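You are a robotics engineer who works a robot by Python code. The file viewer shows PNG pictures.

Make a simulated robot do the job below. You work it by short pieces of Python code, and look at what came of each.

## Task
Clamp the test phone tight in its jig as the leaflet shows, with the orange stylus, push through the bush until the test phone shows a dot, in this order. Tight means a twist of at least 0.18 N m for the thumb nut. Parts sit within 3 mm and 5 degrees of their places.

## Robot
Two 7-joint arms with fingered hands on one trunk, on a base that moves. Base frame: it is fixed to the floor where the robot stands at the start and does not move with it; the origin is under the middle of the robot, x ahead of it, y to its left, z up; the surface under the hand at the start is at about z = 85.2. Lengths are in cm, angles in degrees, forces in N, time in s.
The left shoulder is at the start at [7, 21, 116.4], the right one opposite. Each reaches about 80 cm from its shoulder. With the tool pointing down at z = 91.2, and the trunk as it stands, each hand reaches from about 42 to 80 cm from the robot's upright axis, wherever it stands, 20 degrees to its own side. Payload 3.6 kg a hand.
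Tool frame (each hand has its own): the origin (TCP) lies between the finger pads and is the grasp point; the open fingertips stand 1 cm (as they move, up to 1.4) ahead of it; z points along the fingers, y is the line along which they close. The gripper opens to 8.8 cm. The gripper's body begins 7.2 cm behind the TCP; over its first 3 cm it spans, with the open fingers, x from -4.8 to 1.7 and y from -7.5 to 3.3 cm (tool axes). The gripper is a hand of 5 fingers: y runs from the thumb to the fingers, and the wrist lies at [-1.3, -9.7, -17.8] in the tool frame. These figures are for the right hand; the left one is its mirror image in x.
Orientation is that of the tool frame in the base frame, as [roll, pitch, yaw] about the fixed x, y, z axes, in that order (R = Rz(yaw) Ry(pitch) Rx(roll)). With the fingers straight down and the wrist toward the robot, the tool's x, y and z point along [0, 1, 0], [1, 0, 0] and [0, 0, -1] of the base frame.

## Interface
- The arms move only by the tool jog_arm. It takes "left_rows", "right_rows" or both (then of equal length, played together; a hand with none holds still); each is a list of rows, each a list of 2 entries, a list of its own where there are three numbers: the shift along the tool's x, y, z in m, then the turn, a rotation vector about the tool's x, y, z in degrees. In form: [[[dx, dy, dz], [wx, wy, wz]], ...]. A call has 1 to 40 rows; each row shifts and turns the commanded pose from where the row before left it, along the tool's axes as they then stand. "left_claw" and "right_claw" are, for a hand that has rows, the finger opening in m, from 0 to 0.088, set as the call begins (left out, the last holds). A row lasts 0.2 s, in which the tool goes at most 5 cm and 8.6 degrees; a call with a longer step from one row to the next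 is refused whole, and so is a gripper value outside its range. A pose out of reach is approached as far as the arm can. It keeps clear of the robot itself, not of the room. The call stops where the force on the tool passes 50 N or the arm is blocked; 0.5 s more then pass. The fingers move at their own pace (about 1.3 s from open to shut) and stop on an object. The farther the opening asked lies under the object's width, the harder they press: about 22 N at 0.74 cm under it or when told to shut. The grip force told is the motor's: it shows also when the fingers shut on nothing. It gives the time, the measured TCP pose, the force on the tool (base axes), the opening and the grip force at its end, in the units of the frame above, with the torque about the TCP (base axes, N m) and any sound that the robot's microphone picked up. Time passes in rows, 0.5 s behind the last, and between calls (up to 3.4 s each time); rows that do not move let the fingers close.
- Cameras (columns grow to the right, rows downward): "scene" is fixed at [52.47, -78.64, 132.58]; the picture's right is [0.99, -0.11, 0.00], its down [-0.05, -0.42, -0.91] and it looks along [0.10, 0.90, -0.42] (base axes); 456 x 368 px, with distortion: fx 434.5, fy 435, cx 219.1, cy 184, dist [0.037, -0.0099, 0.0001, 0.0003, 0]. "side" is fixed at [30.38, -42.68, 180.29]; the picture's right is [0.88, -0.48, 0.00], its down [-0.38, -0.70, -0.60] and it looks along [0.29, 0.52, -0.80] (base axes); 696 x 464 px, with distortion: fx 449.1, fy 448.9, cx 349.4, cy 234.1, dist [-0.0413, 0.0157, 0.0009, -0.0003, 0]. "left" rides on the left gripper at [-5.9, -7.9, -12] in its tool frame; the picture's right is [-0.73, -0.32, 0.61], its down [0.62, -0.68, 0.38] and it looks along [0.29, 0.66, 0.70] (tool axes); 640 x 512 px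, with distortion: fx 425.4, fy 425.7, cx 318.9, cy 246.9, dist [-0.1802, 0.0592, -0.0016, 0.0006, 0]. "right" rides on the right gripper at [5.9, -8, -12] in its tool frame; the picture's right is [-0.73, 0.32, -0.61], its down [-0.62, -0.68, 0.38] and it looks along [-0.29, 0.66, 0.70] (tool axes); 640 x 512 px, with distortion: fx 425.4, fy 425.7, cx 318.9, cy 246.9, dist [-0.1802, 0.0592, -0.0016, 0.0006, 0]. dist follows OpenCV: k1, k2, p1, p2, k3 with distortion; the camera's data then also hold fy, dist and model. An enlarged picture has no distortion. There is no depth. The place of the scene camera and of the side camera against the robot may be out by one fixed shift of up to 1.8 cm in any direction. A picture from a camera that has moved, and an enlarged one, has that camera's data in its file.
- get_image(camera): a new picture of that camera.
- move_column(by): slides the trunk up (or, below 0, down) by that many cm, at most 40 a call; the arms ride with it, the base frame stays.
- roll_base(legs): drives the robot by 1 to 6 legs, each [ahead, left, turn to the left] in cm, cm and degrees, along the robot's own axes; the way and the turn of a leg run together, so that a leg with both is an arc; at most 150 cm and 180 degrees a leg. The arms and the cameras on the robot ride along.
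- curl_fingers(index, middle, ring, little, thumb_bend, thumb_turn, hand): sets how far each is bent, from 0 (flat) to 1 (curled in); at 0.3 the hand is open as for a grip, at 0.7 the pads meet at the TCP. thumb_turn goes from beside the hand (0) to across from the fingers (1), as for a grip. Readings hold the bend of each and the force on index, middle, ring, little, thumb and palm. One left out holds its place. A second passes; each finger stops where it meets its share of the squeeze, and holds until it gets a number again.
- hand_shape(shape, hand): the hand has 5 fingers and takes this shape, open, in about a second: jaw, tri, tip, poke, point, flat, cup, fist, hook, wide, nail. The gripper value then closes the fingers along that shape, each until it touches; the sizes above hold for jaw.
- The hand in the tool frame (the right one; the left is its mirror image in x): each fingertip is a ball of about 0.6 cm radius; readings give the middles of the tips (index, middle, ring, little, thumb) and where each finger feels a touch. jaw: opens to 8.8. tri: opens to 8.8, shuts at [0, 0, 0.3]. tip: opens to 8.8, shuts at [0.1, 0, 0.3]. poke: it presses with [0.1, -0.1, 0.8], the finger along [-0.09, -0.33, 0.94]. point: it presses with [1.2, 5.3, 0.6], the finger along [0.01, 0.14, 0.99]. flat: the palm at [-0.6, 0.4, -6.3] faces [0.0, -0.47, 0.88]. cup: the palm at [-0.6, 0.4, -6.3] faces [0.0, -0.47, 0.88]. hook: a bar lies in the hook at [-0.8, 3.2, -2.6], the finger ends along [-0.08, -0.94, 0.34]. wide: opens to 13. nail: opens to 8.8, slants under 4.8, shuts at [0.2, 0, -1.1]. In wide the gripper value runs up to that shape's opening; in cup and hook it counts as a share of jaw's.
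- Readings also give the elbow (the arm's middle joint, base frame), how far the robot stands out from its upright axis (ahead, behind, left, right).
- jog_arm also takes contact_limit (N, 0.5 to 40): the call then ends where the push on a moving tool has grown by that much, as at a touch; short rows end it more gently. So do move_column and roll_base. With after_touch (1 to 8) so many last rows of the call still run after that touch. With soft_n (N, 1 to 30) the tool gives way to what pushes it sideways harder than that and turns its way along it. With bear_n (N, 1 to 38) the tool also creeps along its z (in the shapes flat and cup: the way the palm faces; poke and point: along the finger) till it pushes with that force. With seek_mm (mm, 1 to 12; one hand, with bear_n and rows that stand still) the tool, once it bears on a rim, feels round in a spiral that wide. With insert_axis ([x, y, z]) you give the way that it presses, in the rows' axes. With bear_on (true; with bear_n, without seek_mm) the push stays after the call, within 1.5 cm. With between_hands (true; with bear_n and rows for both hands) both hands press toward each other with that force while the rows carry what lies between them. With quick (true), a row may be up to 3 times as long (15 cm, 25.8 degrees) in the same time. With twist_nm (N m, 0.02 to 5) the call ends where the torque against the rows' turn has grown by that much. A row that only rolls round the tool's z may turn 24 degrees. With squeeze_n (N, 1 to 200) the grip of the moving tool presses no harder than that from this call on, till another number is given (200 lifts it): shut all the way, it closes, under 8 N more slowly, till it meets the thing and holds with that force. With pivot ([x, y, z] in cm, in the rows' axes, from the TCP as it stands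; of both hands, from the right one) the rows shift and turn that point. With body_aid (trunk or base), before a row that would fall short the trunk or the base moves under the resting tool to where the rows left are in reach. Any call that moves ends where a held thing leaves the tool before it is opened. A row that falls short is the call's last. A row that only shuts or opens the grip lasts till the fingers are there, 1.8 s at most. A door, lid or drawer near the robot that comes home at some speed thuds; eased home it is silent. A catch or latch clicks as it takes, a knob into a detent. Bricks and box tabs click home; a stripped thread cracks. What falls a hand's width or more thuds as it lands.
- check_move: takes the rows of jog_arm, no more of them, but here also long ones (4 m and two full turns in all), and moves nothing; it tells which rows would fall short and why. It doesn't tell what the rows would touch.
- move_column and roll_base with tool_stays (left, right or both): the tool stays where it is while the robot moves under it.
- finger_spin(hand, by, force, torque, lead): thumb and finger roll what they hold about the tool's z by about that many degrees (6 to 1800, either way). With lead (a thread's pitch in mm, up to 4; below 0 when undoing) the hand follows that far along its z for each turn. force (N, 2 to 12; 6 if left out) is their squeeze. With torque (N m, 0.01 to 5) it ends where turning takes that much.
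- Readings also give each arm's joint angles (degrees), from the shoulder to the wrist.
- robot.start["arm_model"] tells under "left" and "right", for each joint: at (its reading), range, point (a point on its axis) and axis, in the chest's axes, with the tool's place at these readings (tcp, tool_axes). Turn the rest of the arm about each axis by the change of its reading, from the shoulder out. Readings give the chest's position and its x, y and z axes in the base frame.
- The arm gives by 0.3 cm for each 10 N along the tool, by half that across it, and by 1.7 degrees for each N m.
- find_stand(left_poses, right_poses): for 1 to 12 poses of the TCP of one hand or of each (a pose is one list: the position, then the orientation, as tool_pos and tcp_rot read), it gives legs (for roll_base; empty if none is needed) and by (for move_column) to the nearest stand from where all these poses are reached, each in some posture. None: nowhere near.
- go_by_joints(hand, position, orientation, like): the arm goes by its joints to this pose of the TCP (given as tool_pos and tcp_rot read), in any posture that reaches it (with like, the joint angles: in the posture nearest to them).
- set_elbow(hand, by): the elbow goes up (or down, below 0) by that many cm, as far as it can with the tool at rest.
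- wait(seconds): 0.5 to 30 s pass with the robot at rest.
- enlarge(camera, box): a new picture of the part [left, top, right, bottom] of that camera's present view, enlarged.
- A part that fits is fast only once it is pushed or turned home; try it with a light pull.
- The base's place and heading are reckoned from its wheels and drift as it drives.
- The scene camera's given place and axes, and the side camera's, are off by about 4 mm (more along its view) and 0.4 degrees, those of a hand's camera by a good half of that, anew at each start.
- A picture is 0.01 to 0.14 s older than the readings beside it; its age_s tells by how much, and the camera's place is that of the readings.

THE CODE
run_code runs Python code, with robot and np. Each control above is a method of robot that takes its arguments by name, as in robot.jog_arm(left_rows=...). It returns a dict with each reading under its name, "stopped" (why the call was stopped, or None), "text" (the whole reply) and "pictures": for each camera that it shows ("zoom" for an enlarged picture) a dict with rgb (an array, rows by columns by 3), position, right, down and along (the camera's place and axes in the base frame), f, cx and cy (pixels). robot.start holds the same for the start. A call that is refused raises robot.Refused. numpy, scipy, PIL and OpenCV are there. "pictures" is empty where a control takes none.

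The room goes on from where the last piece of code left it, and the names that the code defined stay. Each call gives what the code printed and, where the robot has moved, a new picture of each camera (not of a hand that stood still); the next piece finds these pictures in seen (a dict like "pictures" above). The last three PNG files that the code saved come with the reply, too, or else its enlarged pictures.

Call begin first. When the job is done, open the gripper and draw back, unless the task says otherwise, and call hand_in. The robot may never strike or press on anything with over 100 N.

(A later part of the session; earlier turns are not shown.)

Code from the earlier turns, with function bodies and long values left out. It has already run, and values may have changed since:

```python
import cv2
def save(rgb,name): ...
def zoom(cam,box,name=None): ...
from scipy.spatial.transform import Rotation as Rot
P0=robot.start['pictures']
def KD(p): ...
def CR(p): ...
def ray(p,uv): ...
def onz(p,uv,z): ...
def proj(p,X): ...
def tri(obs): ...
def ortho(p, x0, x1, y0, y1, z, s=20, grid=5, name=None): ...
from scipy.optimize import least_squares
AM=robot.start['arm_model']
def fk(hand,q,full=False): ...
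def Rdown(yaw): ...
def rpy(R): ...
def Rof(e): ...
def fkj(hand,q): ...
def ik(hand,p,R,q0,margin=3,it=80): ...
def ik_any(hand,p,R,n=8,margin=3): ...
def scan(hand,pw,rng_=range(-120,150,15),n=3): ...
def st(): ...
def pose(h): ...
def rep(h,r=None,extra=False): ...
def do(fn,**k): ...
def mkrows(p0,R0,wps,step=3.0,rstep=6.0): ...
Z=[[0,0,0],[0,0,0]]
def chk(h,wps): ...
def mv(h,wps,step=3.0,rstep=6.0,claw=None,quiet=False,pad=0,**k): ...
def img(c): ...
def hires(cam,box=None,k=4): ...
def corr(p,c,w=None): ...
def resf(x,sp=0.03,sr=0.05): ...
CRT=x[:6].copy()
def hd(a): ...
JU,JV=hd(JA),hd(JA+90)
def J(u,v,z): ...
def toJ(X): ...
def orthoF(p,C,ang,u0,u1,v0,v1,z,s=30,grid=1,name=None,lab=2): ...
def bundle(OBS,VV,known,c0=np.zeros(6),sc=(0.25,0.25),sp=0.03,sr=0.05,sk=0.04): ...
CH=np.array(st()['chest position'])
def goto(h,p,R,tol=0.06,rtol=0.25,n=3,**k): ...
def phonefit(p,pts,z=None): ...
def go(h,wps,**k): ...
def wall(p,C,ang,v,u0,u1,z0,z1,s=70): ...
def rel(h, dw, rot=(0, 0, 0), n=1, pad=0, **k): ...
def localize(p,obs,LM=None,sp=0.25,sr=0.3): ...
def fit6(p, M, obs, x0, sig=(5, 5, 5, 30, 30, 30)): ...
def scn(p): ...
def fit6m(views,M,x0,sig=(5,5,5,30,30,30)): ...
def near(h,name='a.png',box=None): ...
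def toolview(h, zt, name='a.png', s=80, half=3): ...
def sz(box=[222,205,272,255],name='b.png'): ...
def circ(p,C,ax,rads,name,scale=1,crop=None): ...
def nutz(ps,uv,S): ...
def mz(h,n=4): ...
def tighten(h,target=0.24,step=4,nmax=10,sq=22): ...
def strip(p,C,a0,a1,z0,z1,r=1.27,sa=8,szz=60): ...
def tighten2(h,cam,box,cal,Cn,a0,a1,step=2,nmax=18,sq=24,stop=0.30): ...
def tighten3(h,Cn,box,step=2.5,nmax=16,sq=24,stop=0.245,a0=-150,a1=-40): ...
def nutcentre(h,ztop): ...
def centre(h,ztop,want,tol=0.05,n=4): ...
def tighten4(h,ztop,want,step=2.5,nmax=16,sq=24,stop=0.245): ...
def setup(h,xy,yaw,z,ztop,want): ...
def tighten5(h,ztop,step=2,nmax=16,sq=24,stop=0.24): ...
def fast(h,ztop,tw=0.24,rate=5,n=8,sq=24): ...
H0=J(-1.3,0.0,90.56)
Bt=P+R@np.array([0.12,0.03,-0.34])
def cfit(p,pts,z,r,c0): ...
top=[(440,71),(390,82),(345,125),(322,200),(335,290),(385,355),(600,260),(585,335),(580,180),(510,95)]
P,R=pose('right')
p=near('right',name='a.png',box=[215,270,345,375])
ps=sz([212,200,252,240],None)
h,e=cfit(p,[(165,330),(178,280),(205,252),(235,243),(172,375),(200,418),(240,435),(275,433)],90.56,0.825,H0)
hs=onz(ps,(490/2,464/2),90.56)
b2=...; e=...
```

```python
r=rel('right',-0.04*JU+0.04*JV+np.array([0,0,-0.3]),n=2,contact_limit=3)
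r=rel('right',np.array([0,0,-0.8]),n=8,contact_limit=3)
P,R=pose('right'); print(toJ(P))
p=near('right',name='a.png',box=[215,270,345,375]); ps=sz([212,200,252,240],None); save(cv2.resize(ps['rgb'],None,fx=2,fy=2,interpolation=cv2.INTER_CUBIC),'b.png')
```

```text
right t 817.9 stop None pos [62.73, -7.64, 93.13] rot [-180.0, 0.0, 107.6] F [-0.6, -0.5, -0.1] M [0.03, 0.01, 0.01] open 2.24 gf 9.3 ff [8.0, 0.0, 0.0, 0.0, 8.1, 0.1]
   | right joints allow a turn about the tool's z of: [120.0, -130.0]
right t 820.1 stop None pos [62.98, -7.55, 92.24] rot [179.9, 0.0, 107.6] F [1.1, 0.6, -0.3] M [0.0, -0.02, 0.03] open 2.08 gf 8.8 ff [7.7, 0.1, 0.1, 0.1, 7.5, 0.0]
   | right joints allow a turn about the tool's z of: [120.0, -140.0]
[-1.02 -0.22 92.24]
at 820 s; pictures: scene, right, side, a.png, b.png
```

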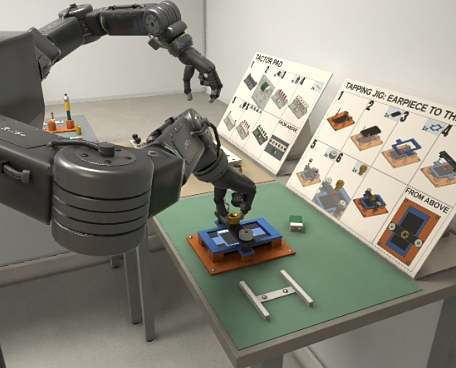

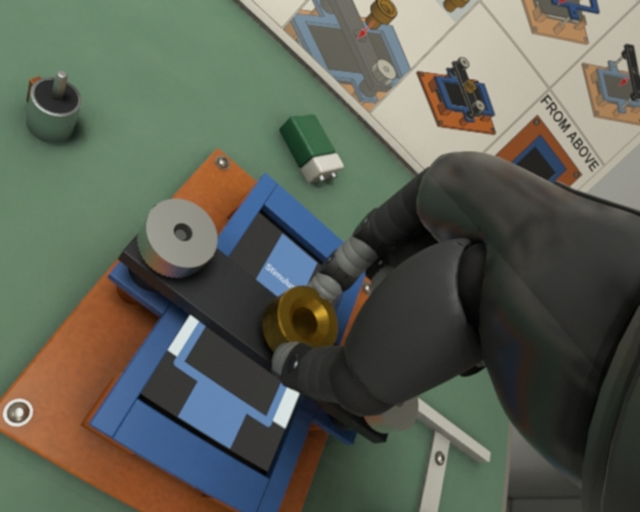

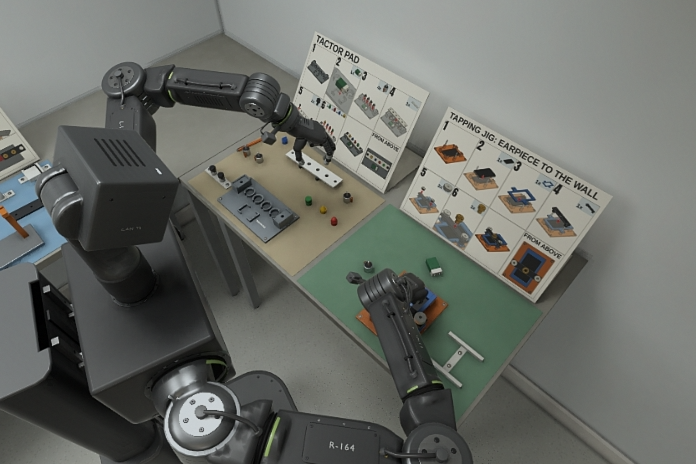

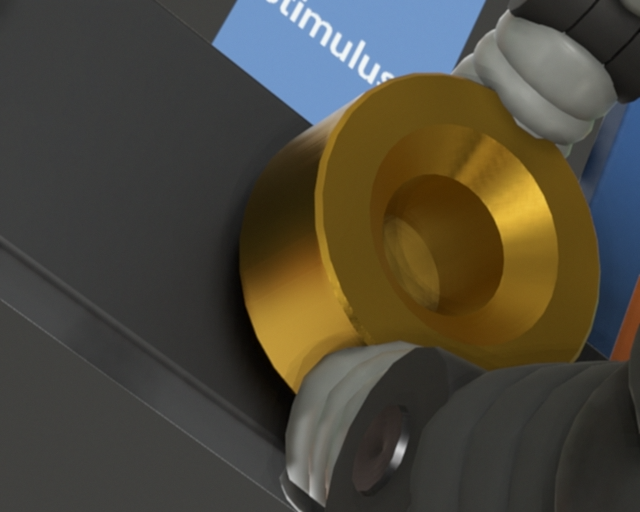

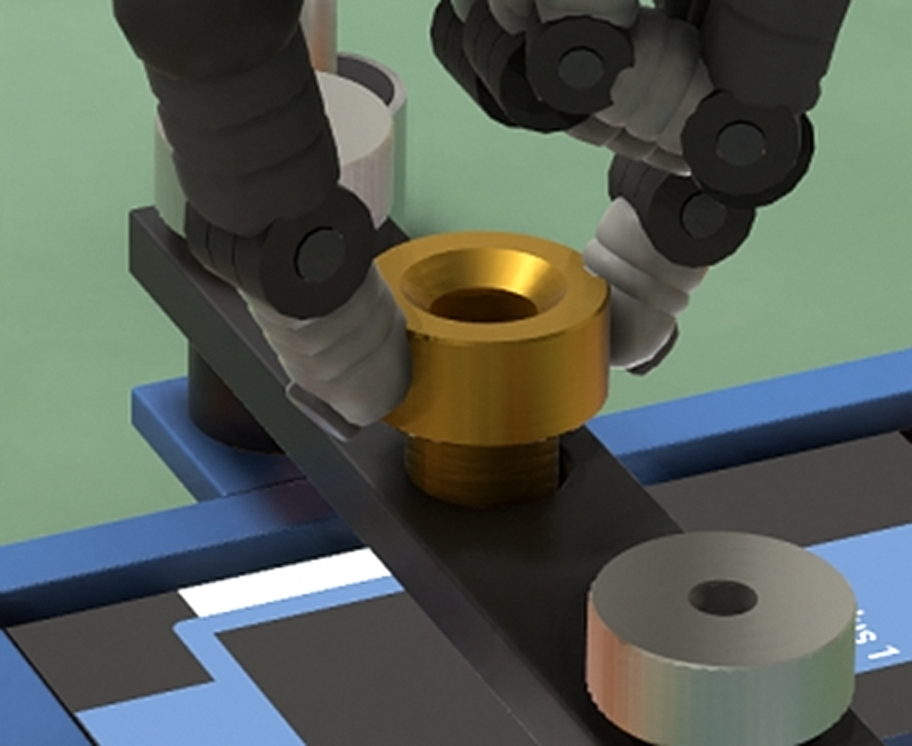

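```python
r=rel('right',np.array([0,0,-1.2]),n=10,contact_limit=4)
P,R=pose('right'); print(toJ(P))
p=near('right',name='a.png',box=[215,270,345,375]); ps=sz([212,200,252,240],None); save(cv2.resize(ps['rgb'],None,fx=2,fy=2,interpolation=cv2.INTER_CUBIC),'b.png')
```

```text
right t 822.8 stop stopped in row 10 (right hand): the force on the tool changed by as much as was asked; the commanded pose now lies on the row's line, as far along as the tool got pos [62.86, -7.75, 91.4] rot [179.9, 0.0, 107.6] F [1.8, -0.9, 1.4] M [-0.02, -0.04, 0.04] open 2.03 gf 9.3 ff [8.4, 0.0, 0.1, 0.0, 7.4, 0.0]
   | right joints allow a turn about the tool's z of: [120.0, -140.0]
   | heard: snap
   | stopped in row 10 (right hand): the force on the tool changed by as much as was asked; the commanded pose now lies on the row's line, as far along as the tool got
[-1.19 -0.38 91.4 ]
at 823 s; pictures: scene, right, side, a.png, b.png
```

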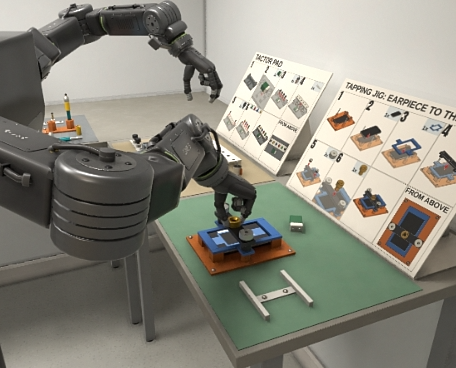

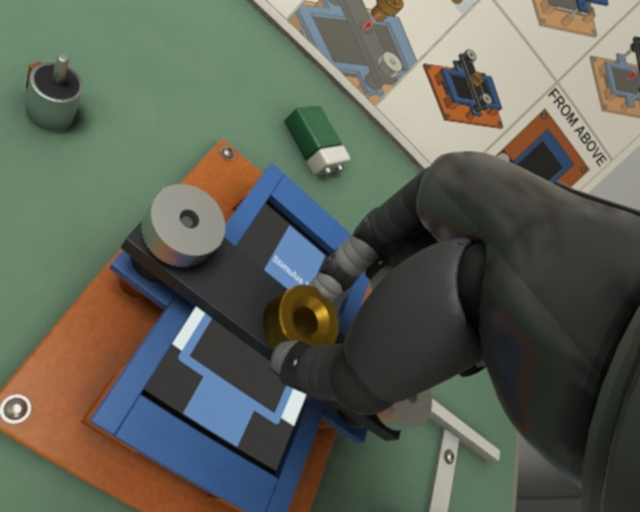

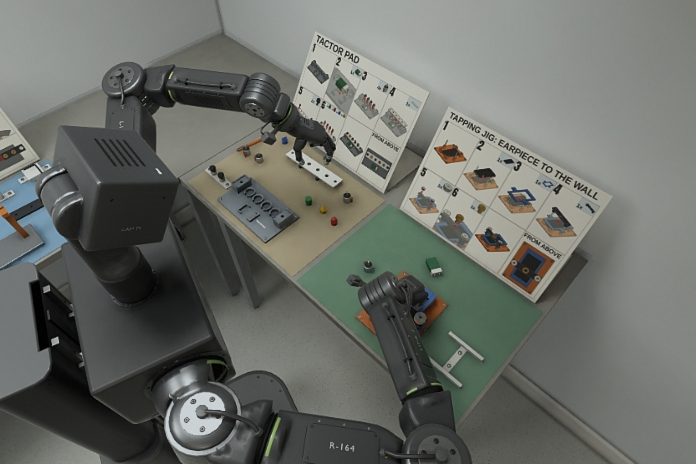

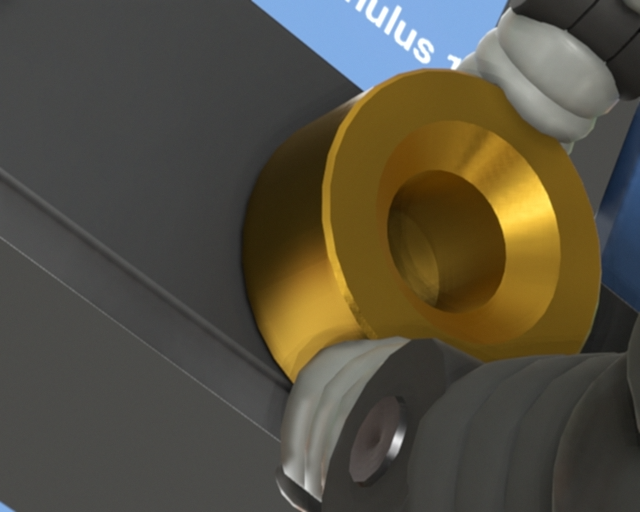

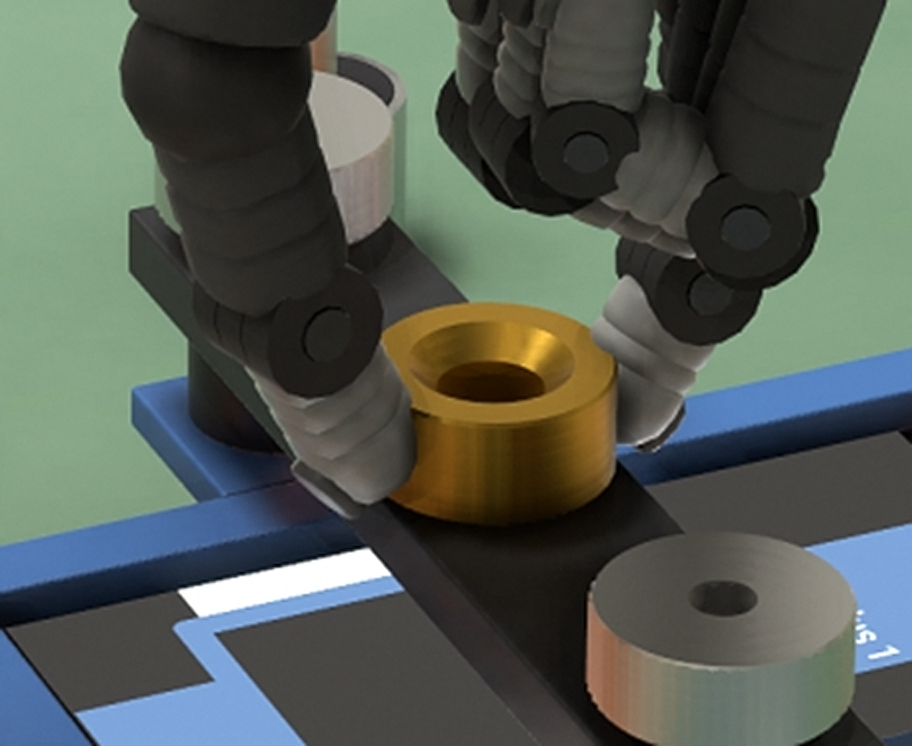

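```python
do('jog_arm',right_rows=[Z]*3,right_claw=0.042); rep('right')
rel('right',[0,0,5],n=5,contact_limit=5)
p=near('right',name='a.png',box=[130,230,370,430]); PB=p
ps=sz([205,200,280,261],None); save(cv2.resize(ps['rgb'],None,fx=2,fy=2,interpolation=cv2.INTER_CUBIC),'b.png')
```

```text
right t 824.5 stop None pos [62.85, -7.49, 91.24] rot [-180.0, 0.0, 107.6] F [-0.3, -0.7, 0.6] M [-0.01, -0.01, -0.02] open 4.16 gf 0.1 ff [0.0, 0.1, 0.0, 0.0, 0.1, 0.1]
   | right joints allow a turn about the tool's z of: [120.0, -140.0]
right t 827.1 stop None pos [62.78, -7.56, 96.26] rot [-180.0, 0.0, 107.6] F [0.8, -0.2, -0.5] M [-0.02, 0.0, 0.07] open 4.16 gf 0.1 ff [0.0, 0.0, 0.0, 0.0, 0.0, 0.1]
   | right joints allow a turn about the tool's z of: [110.0, -130.0]
at 827 s; pictures: scene, right, side, a.png, b.png
```

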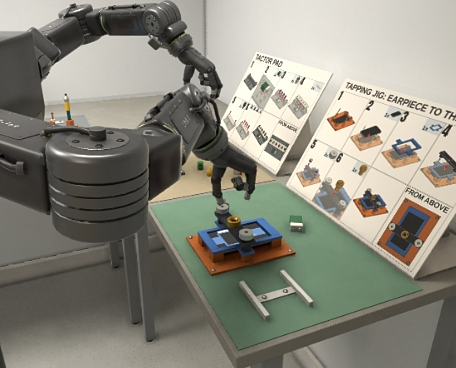

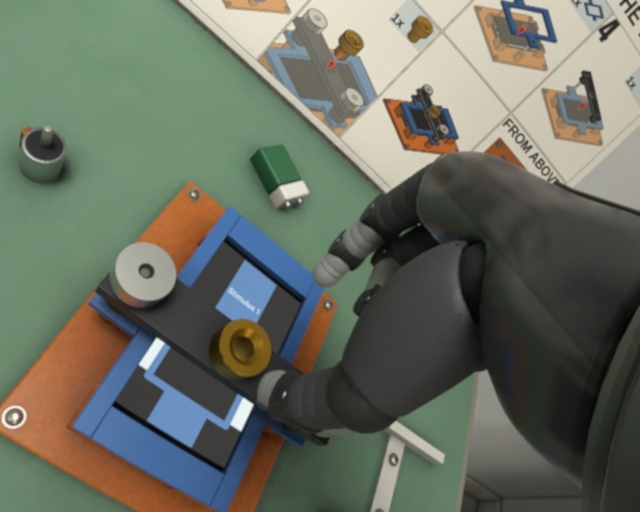

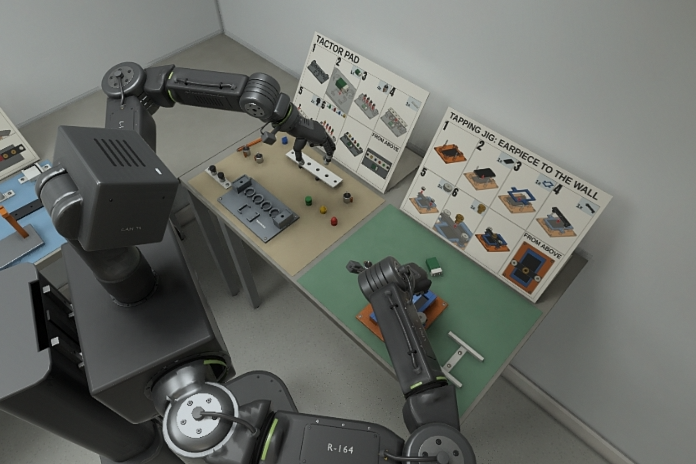

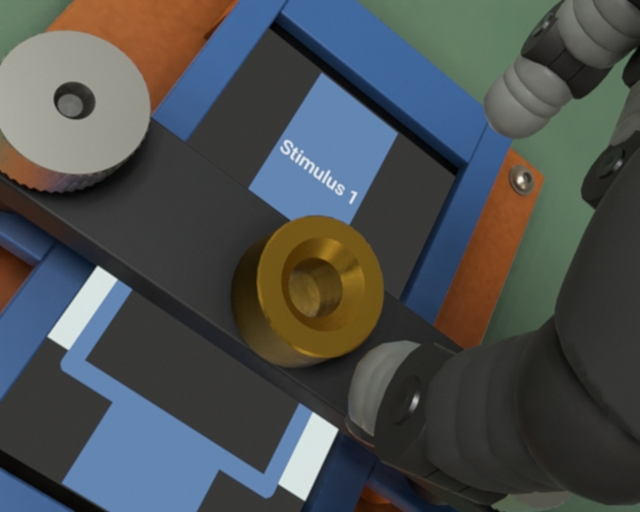

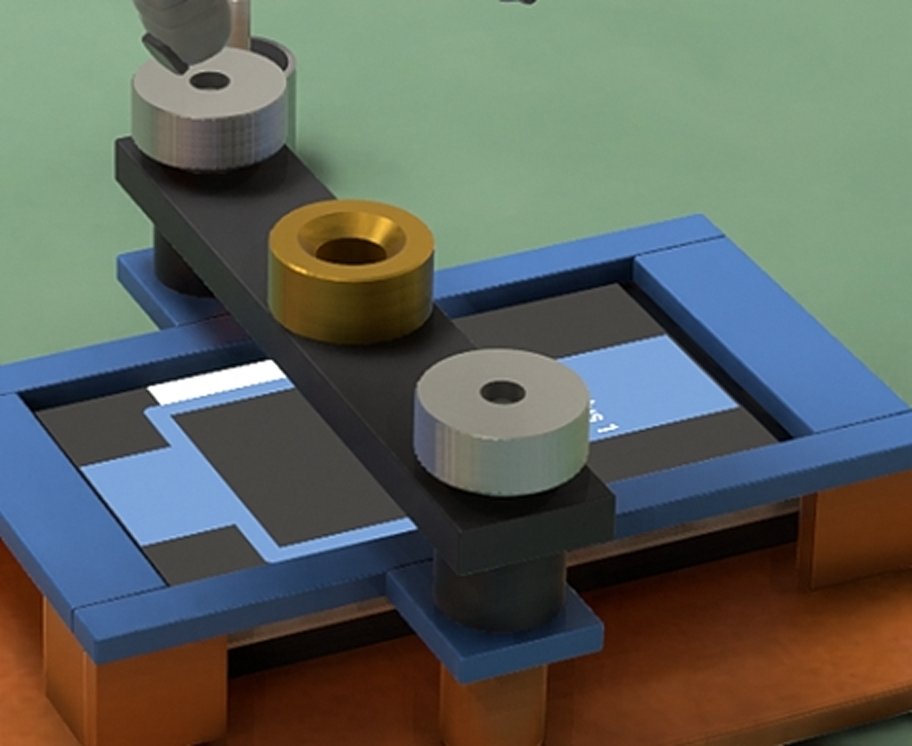

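```python
BT_scene=onz(scn(zoom('scene',[205,200,280,261])),(351/2,238/2),91.76); print(toJ(BT_scene))
go('right',[(np.array([60,-14,106.]),Rdown(10))],step=2.5)
ps=scn(zoom('scene',[140,115,215,175])); save(cv2.resize(ps['rgb'],None,fx=2,fy=2,interpolation=cv2.INTER_CUBIC),'a.png')
pd=zoom('side',[195,120,315,200],'b.png')
pl=img('left'); save(pl['rgb'],'c.png')
print(st()['text'])
```

```text
[-1.23  0.04 91.76]
right t 828.7 stop None pos [59.93, -14.01, 105.94] rot [179.8, -0.1, 99.9] F [-0.3, 0.6, 0.2] M [0.01, 0.04, -0.01] open 4.16 gf 0.1 ff [0.0, 0.1, 0.0, 0.0, 0.0, 0.0]
   | right joints allow a turn about the tool's z of: [100.0, -120.0]
   err [-0.07 -0.01 -0.06] [ 0.13 -0.18 -0.1 ]
time: 828.7
left_tool_pos: [59.28, 27.11, 106.92]
left_tcp_rot: [-179.9, 0.4, 69.6]
left_contact_force: [-0.7, -0.2, 0.1]
left_moment: [0.01, 0.01, -0.03]
left_opening: 4.34
left_gripper_force: 0.0
left_shape: tri
left_bend: [0.51, 0.51, 0.95, 0.96, 0.51, 1.0]
left_finger forces: [0.0, 0.0, 0.0, 0.1, 0.0, 0.0]
left_fingertips: [[-0.71, 2.69, 0.36], [0.73, 2.71, 0.42], [2.16, -0.66, -4.6], [3.13, -0.74, -5.2], [0.01, -2.74, 0.26]]
left_joint angles: [133.1, 76.1, -120.6, 123.7, 87.9, -60.9, 28.7]
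left_elbow: [27.98, 50.02, 121.72]
right_tool_pos: [59.93, -14.01, 105.94]
right_tcp_rot: [179.8, -0.1, 99.9]
right_contact_force: [-0.3, 0.6, 0.2]
right_moment: [0.01, 0.04, -0.01]
right_opening: 4.16
right_gripper_force: 0.1
right_shape: tip
right_bend: [0.51, 0.93, 0.95, 0.96, 0.5, 1.0]
right_finger forces: [0.0, 0.1, 0.0, 0.0, 0.0, 0.0]
right_fingertips: [[-0.05, 2.58, 0.28], [-0.78, -0.31, -3.96], [-2.14, -0.64, -4.7], [-3.14, -0.69, -5.19], [0.01, -2.76, 0.27]]
right_joint angles: [115.6, 53.7, -103.2, 127.9, 72.1, -71.3, 69.1]
right_elbow: [38.73, -44.03, 124.43]
right joints allow a turn about the tool's z of: [100.0, -120.0]
trunk travel left (down, up): [-70.0, 24.0]
robot x, y, heading: [13.04, 0.11, -0.0]
stands out: [52.1, 26.7, 57.3, 50.7]
chest position: [13.25, 0.09, 116.21]
chest axes: [[1.0, 0.0036, -0.0024], [-0.0036, 1.0, -0.0005], [0.0024, 0.0005, 1.0]]
at 829 s; pictures: scene, right, side, a.png, b.png, c.png
```

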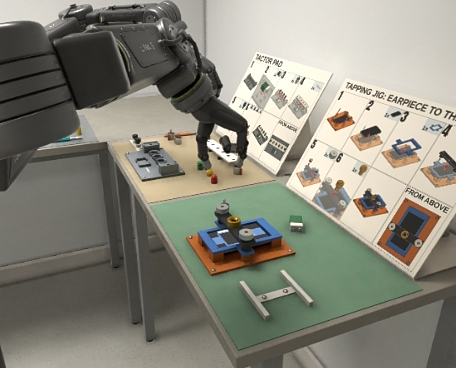

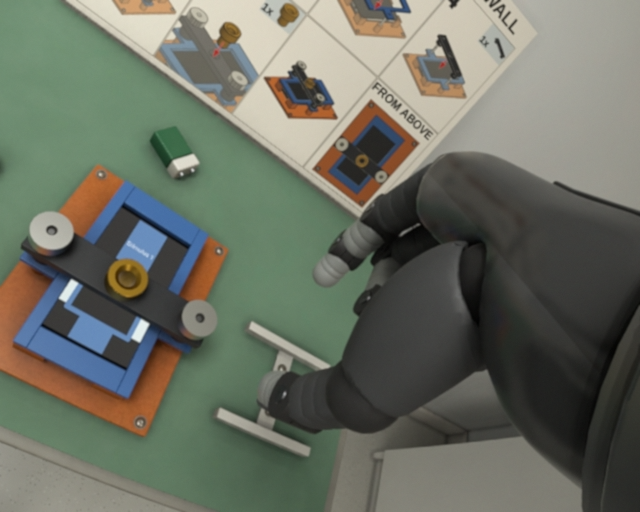

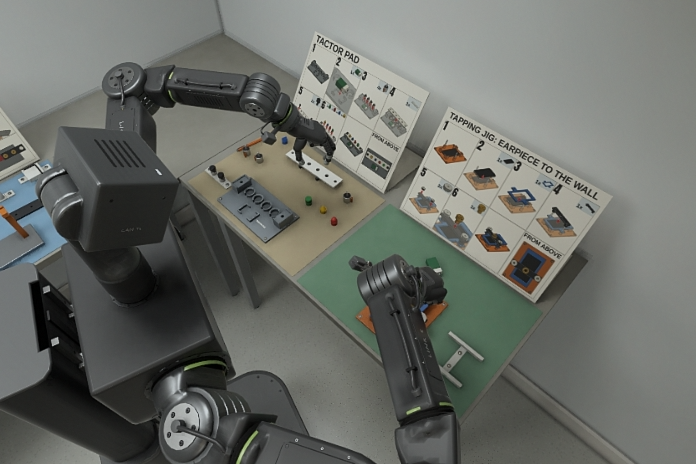

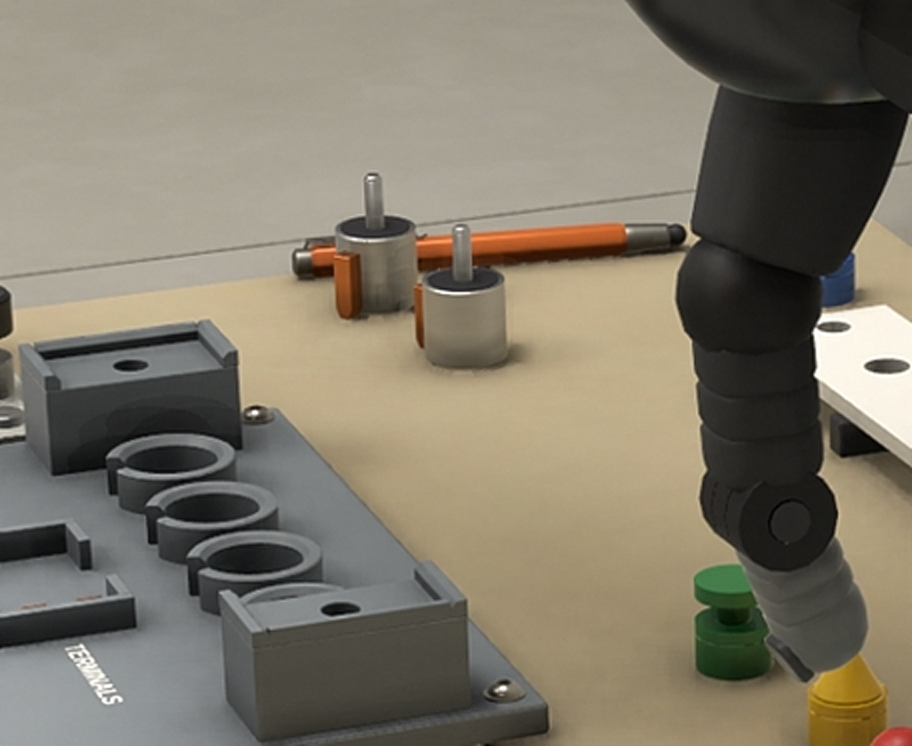

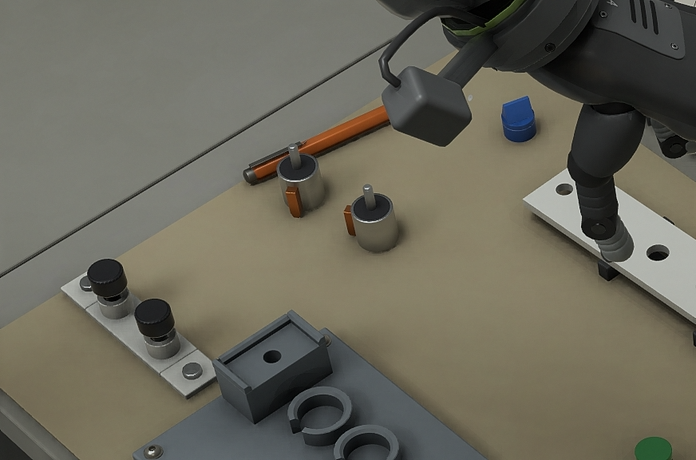

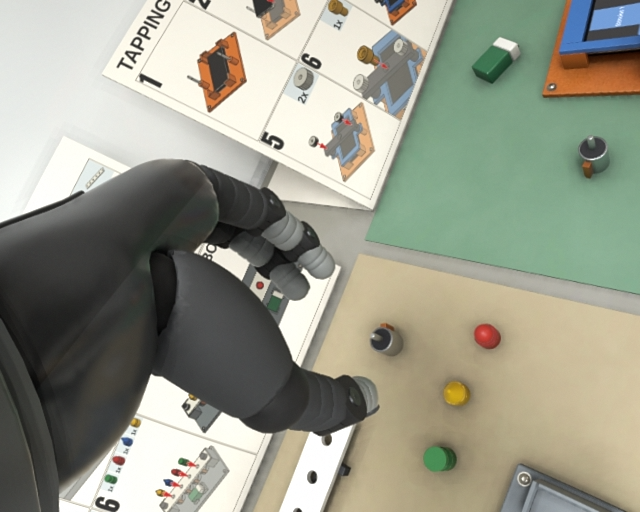

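```python
print(P0.keys())
sd=hires('side',[0,60,360,330],k=3); save(sd['rgb'],'a.png'); print(sd['rgb'].shape)
save(cv2.resize(P0['scene']['rgb'],None,fx=2,fy=2,interpolation=cv2.INTER_CUBIC),'b.png')
save(cv2.resize(P0['side']['rgb'],None,fx=1.6,fy=1.6,interpolation=cv2.INTER_CUBIC),'c.png')
print(CH)
```

```text
dict_keys(['scene', 'right', 'left', 'side'])
(811, 1085, 3)
[ 13.08   0.04 116.37]
at 829 s; pictures: a.png, b.png, c.png
```

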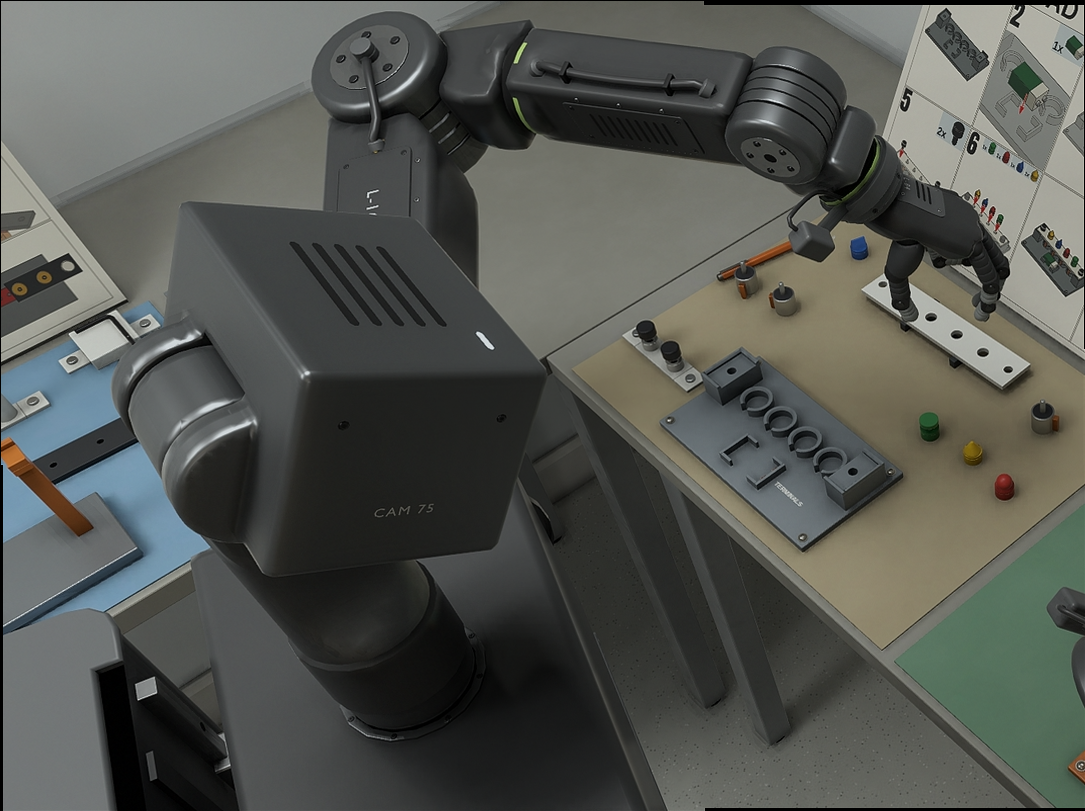

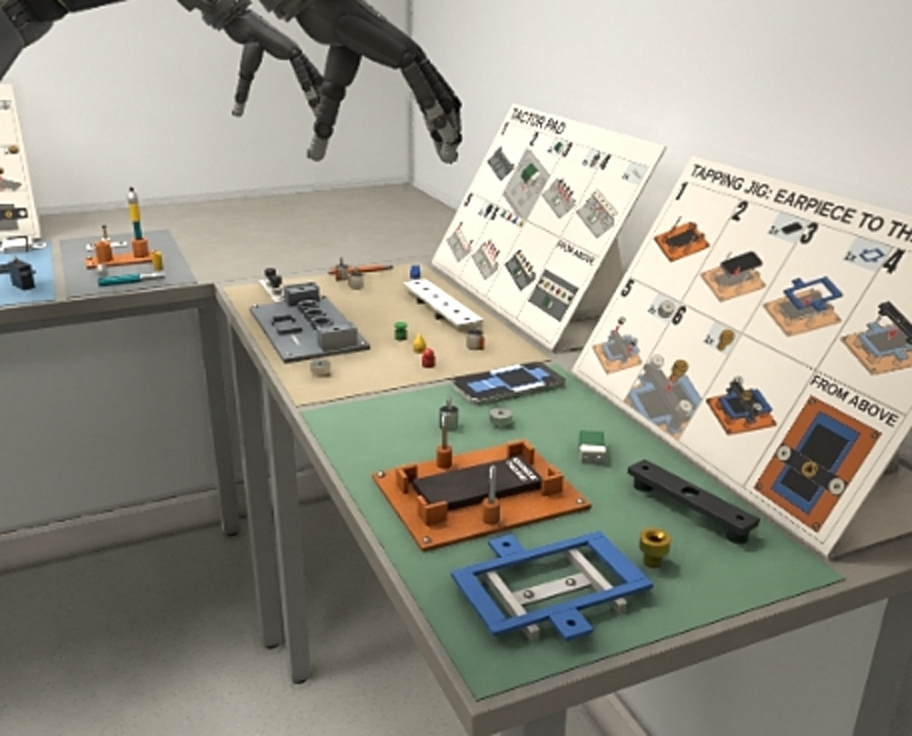

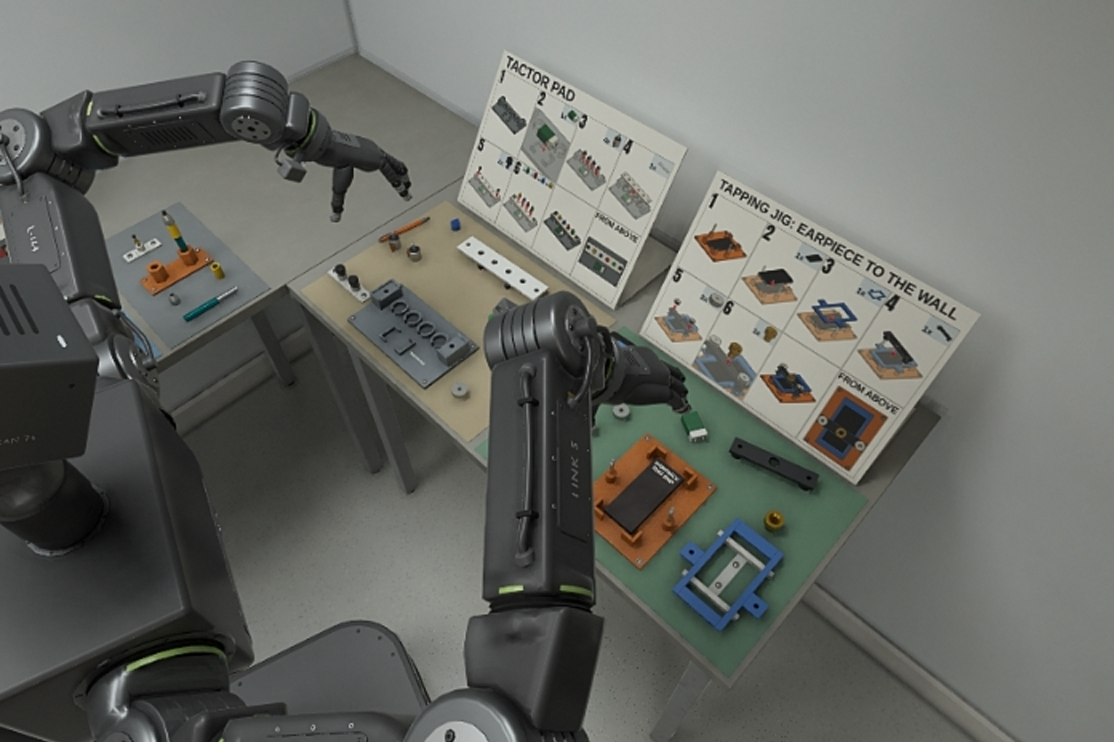

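```python
s0=P0['scene']; d0=P0['side']
print('yellow top',tri([(s0,(131/2,188/2)),(d0,(165/1.6,211/1.6))]))
print('side leaflet base corner',onz(s0,(40/2,237/2),85.3), 'side',onz(sd,(125,303),85.3))
print('corner',onz(s0,(215/2,285/2),85.0),onz(d0,(288/1.6,287/1.6),85.0))
pS=scn(zoom('scene',[140,115,215,175]))
print('tip',onz(pS,(686/2,234/2),85.72),'end',onz(pS,(293/2,263/2),85.72),'motor1',onz(pS,(376/2,300/2),85.25),'motor2',onz(pS,(467/2,353/2),85.25))
print('side: end',onz(d0,(379/1.6,240/1.6),85.72),'tip',onz(d0,(430/1.6,217/1.6),85.72), 'end',onz(pd,(246,177),85.72),'m1',onz(pd,(302,197),85.25),'m2',onz(pd,(377,237),85.25))
def rot2(a): return Rot.from_euler('z',a,degrees=True).as_matrix()
q0=st()['right_joint angles']
for bx,by,bh in [(14,20,50),(14,18,45),(12,22,45),(14,15,55)]:
    Rz=rot2(bh); 
    for z in (86.2,100):
        pt=Rz.T@(np.array([54,64.5,z])-np.array([bx,by,116.3])); q,e,Pj=ik('right',pt,Rz.T@Rdown(82),q0)
        print((bx,by,bh),z,np.round(q),round(e,2),np.round(Rz@Pj[3]+[bx,by,116.3]))
print(AM['right']['range'])
```

```text
yellow top (array([16.13, 77.24, 96.7 ]), array([0.14, 0.14]))
side leaflet base corner [-4.32 88.07 85.3 ] side [-5.42 89.79 85.3 ]
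corner [31.21 58.3  85.  ] [30.46 60.98 85.  ]
tip [59.33 64.2  85.72] end [48.27 62.74 85.72] motor1 [50.55 60.69 85.25] motor2 [52.98 56.01 85.25]
side: end [49.31 63.92 85.72] tip [60.42 65.31 85.72] end [49.22 63.67 85.72] m1 [51.41 61.28 85.25] m2 [53.8  56.5  85.25]
(14, 20, 50) 86.2 [  89.   22. -112.   82.   65.  -37.   46.] 0.02 [ 60.  28. 115.]
(14, 20, 50) 100 [ 101.   26. -104.   87.   79.  -50.   37.] 0.02 [ 61.  27. 121.]
(14, 18, 45) 86.2 [  87.   10. -111.   69.   74.  -36.   35.] 0.01 [ 57.  27. 114.]
(14, 18, 45) 100 [  99.   14. -101.   75.   84.  -50.   30.] 0.02 [ 58.  26. 121.]
(12, 22, 45) 86.2 [  89.   19. -112.   79.   70.  -35.   38.] 0.0 [ 58.  28. 115.]
(12, 22, 45) 100 [ 100.   22. -103.   84.   83.  -49.   31.] 0.0 [ 59.  26. 121.]
(14, 15, 55) 86.2 [  88.   21. -112.   73.   70.  -37.   41.] 0.01 [ 59.  28. 114.]
(14, 15, 55) 100 [ 100.   24. -103.   79.   81.  -51.   34.] 0.01 [ 60.  26. 121.]
[[-66.0, 170.0], [-23.0, 147.0], [-147.0, 147.0], [2.0, 144.0], [-164.0, 164.0], [-81.0, 81.0], [-172.0, 172.0]]
at 829 s; pictures: 1226_zoom.png
```

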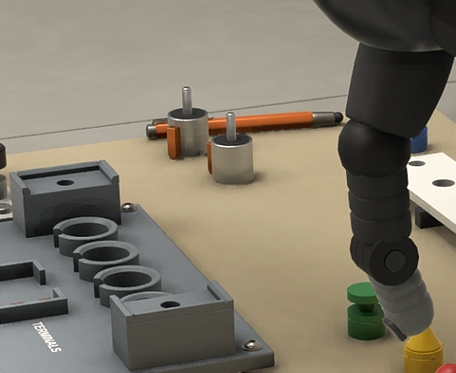

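```python
Pl,Rl=pose('left')
go('left',[(Pl+np.array([-3,0,4]),Rl)],step=2)
r=do('roll_base',legs=[[-1,20,0],[0,0,50]]); print(r['text'])
```

```text
left t 829.8 stop None pos [55.9, 27.18, 110.74] rot [180.0, 0.4, 69.6] F [-0.2, -0.1, -0.8] M [0.02, 0.0, 0.01] open 4.34 gf 0.0 ff [0.1, 0.0, 0.0, 0.0, 0.0, 0.0]
   | left joints allow a turn about the tool's z of: [80.0, -70.0]
   err [-0.38  0.07 -0.18] [-0.03 -0.09  0.  ]
time: 833.6
left_tool_pos: [18.98, 70.89, 110.88]
left_tcp_rot: [-179.9, 0.5, 119.2]
left_contact_force: [0.2, 0.1, -0.6]
left_moment: [-0.01, 0.01, 0.02]
left_opening: 4.34
left_gripper_force: 0.0
left_shape: tri
left_bend: [0.51, 0.51, 0.95, 0.96, 0.51, 1.0]
left_finger forces: [0.0, 0.0, 0.0, 0.0, 0.1, 0.0]
left_fingertips: [[-0.71, 2.69, 0.36], [0.73, 2.71, 0.42], [2.16, -0.66, -4.6], [3.13, -0.74, -5.2], [0.01, -2.74, 0.26]]
left_joint angles: [138.1, 79.6, -115.6, 127.3, 93.1, -69.3, 28.7]
left_elbow: [-18.23, 63.25, 121.51]
right_tool_pos: [52.97, 47.36, 106.05]
right_tcp_rot: [179.9, 0.1, 149.7]
right_contact_force: [1.2, -0.2, 0.0]
right_moment: [0.02, -0.01, -0.04]
right_opening: 4.16
right_gripper_force: 0.0
right_shape: tip
right_bend: [0.51, 0.93, 0.95, 0.96, 0.5, 1.0]
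right_finger forces: [0.0, 0.1, 0.1, 0.0, 0.0, 0.0]
right_fingertips: [[-0.05, 2.58, 0.28], [-0.78, -0.31, -3.96], [-2.14, -0.64, -4.7], [-3.14, -0.69, -5.19], [0.01, -2.76, 0.27]]
right_joint angles: [115.5, 53.6, -103.2, 128.0, 71.9, -71.4, 69.3]
right_elbow: [62.47, 12.14, 124.51]
trunk travel left (down, up): [-69.9, 24.1]
robot x, y, heading: [12.25, 20.67, 50.2]
stands out: [51.3, 26.7, 57.7, 50.6]
chest position: [11.94, 20.95, 116.44]
chest axes: [[0.643, 0.7659, -0.0021], [-0.7659, 0.643, -0.0009], [0.0007, 0.0022, 1.0]]
at 834 s; pictures: scene, right, left, side
```

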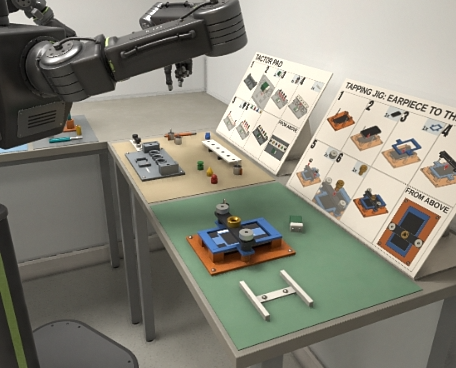

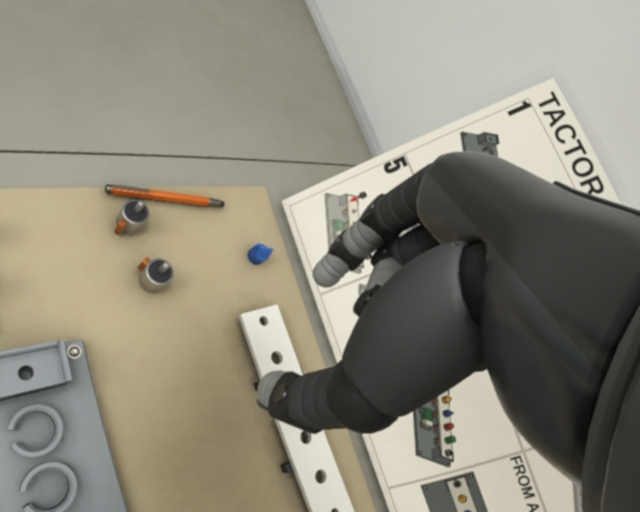

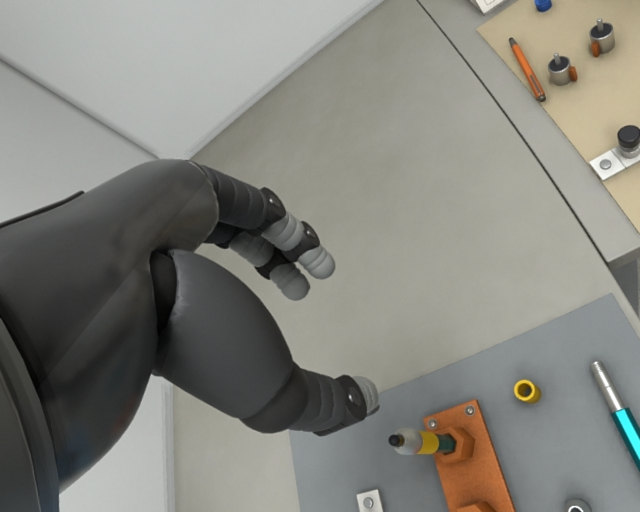

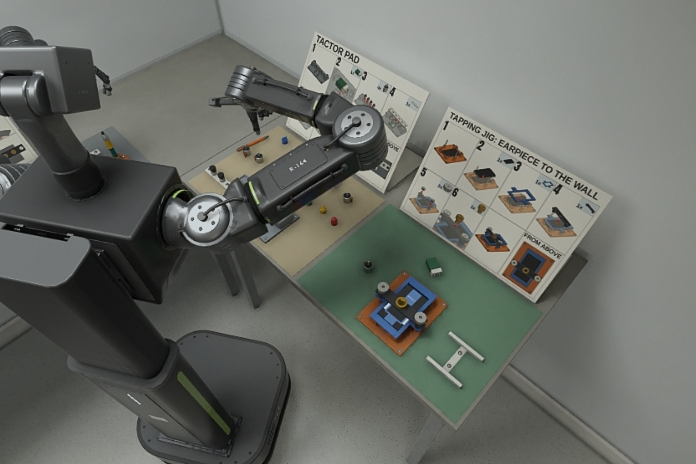

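```python
VS1=corr(zoom('right',[80,140,290,308]),CRT)
do('hand_shape',shape='tri',hand='right')
go('right',[(np.array([54,60,102.]),Rdown(80)),(np.array([55.5,63.8,96.]),Rdown(97))],step=2,claw=3.0)
rep('right',extra=True)
VS2=corr(hires('right',[100,200,420,500],k=3),CRT); save(VS2['rgb'],'a.png')
orthoF(VS2,[54,63.5],0,-8,8,-6,5,85.72,s=55,grid=1,lab=1,name='b.png')
orthoF(VS1,[54,63.5],0,-8,8,-6,5,85.72,s=55,grid=1,lab=1,name='c.png')
```

```text
right t 837.4 stop None pos [55.49, 63.75, 95.94] rot [-179.8, -0.1, -173.0] F [-1.0, -0.3, 0.5] M [-0.02, -0.02, 0.0] open 3.01 gf 0.1 ff [0.0, 0.0, 0.0, 0.0, 0.1, 0.0]
   | right joints allow a turn about the tool's z of: [120.0, -60.0]
   err [-0.01 -0.05 -0.06] [-0.21  0.07  0.  ]
right t 837.4 stop None pos [55.49, 63.75, 95.94] rot [-179.8, -0.1, -173.0] F [-1.0, -0.3, 0.5] M [-0.02, -0.02, 0.0] open 3.01 gf 0.1 ff [0.0, 0.0, 0.0, 0.0, 0.1, 0.0]
   | right joints allow a turn about the tool's z of: [120.0, -60.0]
   q [93.4, 30.8, -99.5, 82.4, 90.6, -45.9, 5.6] elbow [60.34, 24.85, 117.22] tips [[0.65, 2.15, 0.25], [-0.75, 2.1, 0.35], [-2.14, -0.64, -4.7], [-3.14, -0.69, -5.19], [-0.04, -2.21, 0.26]]
at 837 s; pictures: scene, right, side, a.png, b.png, c.png
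```

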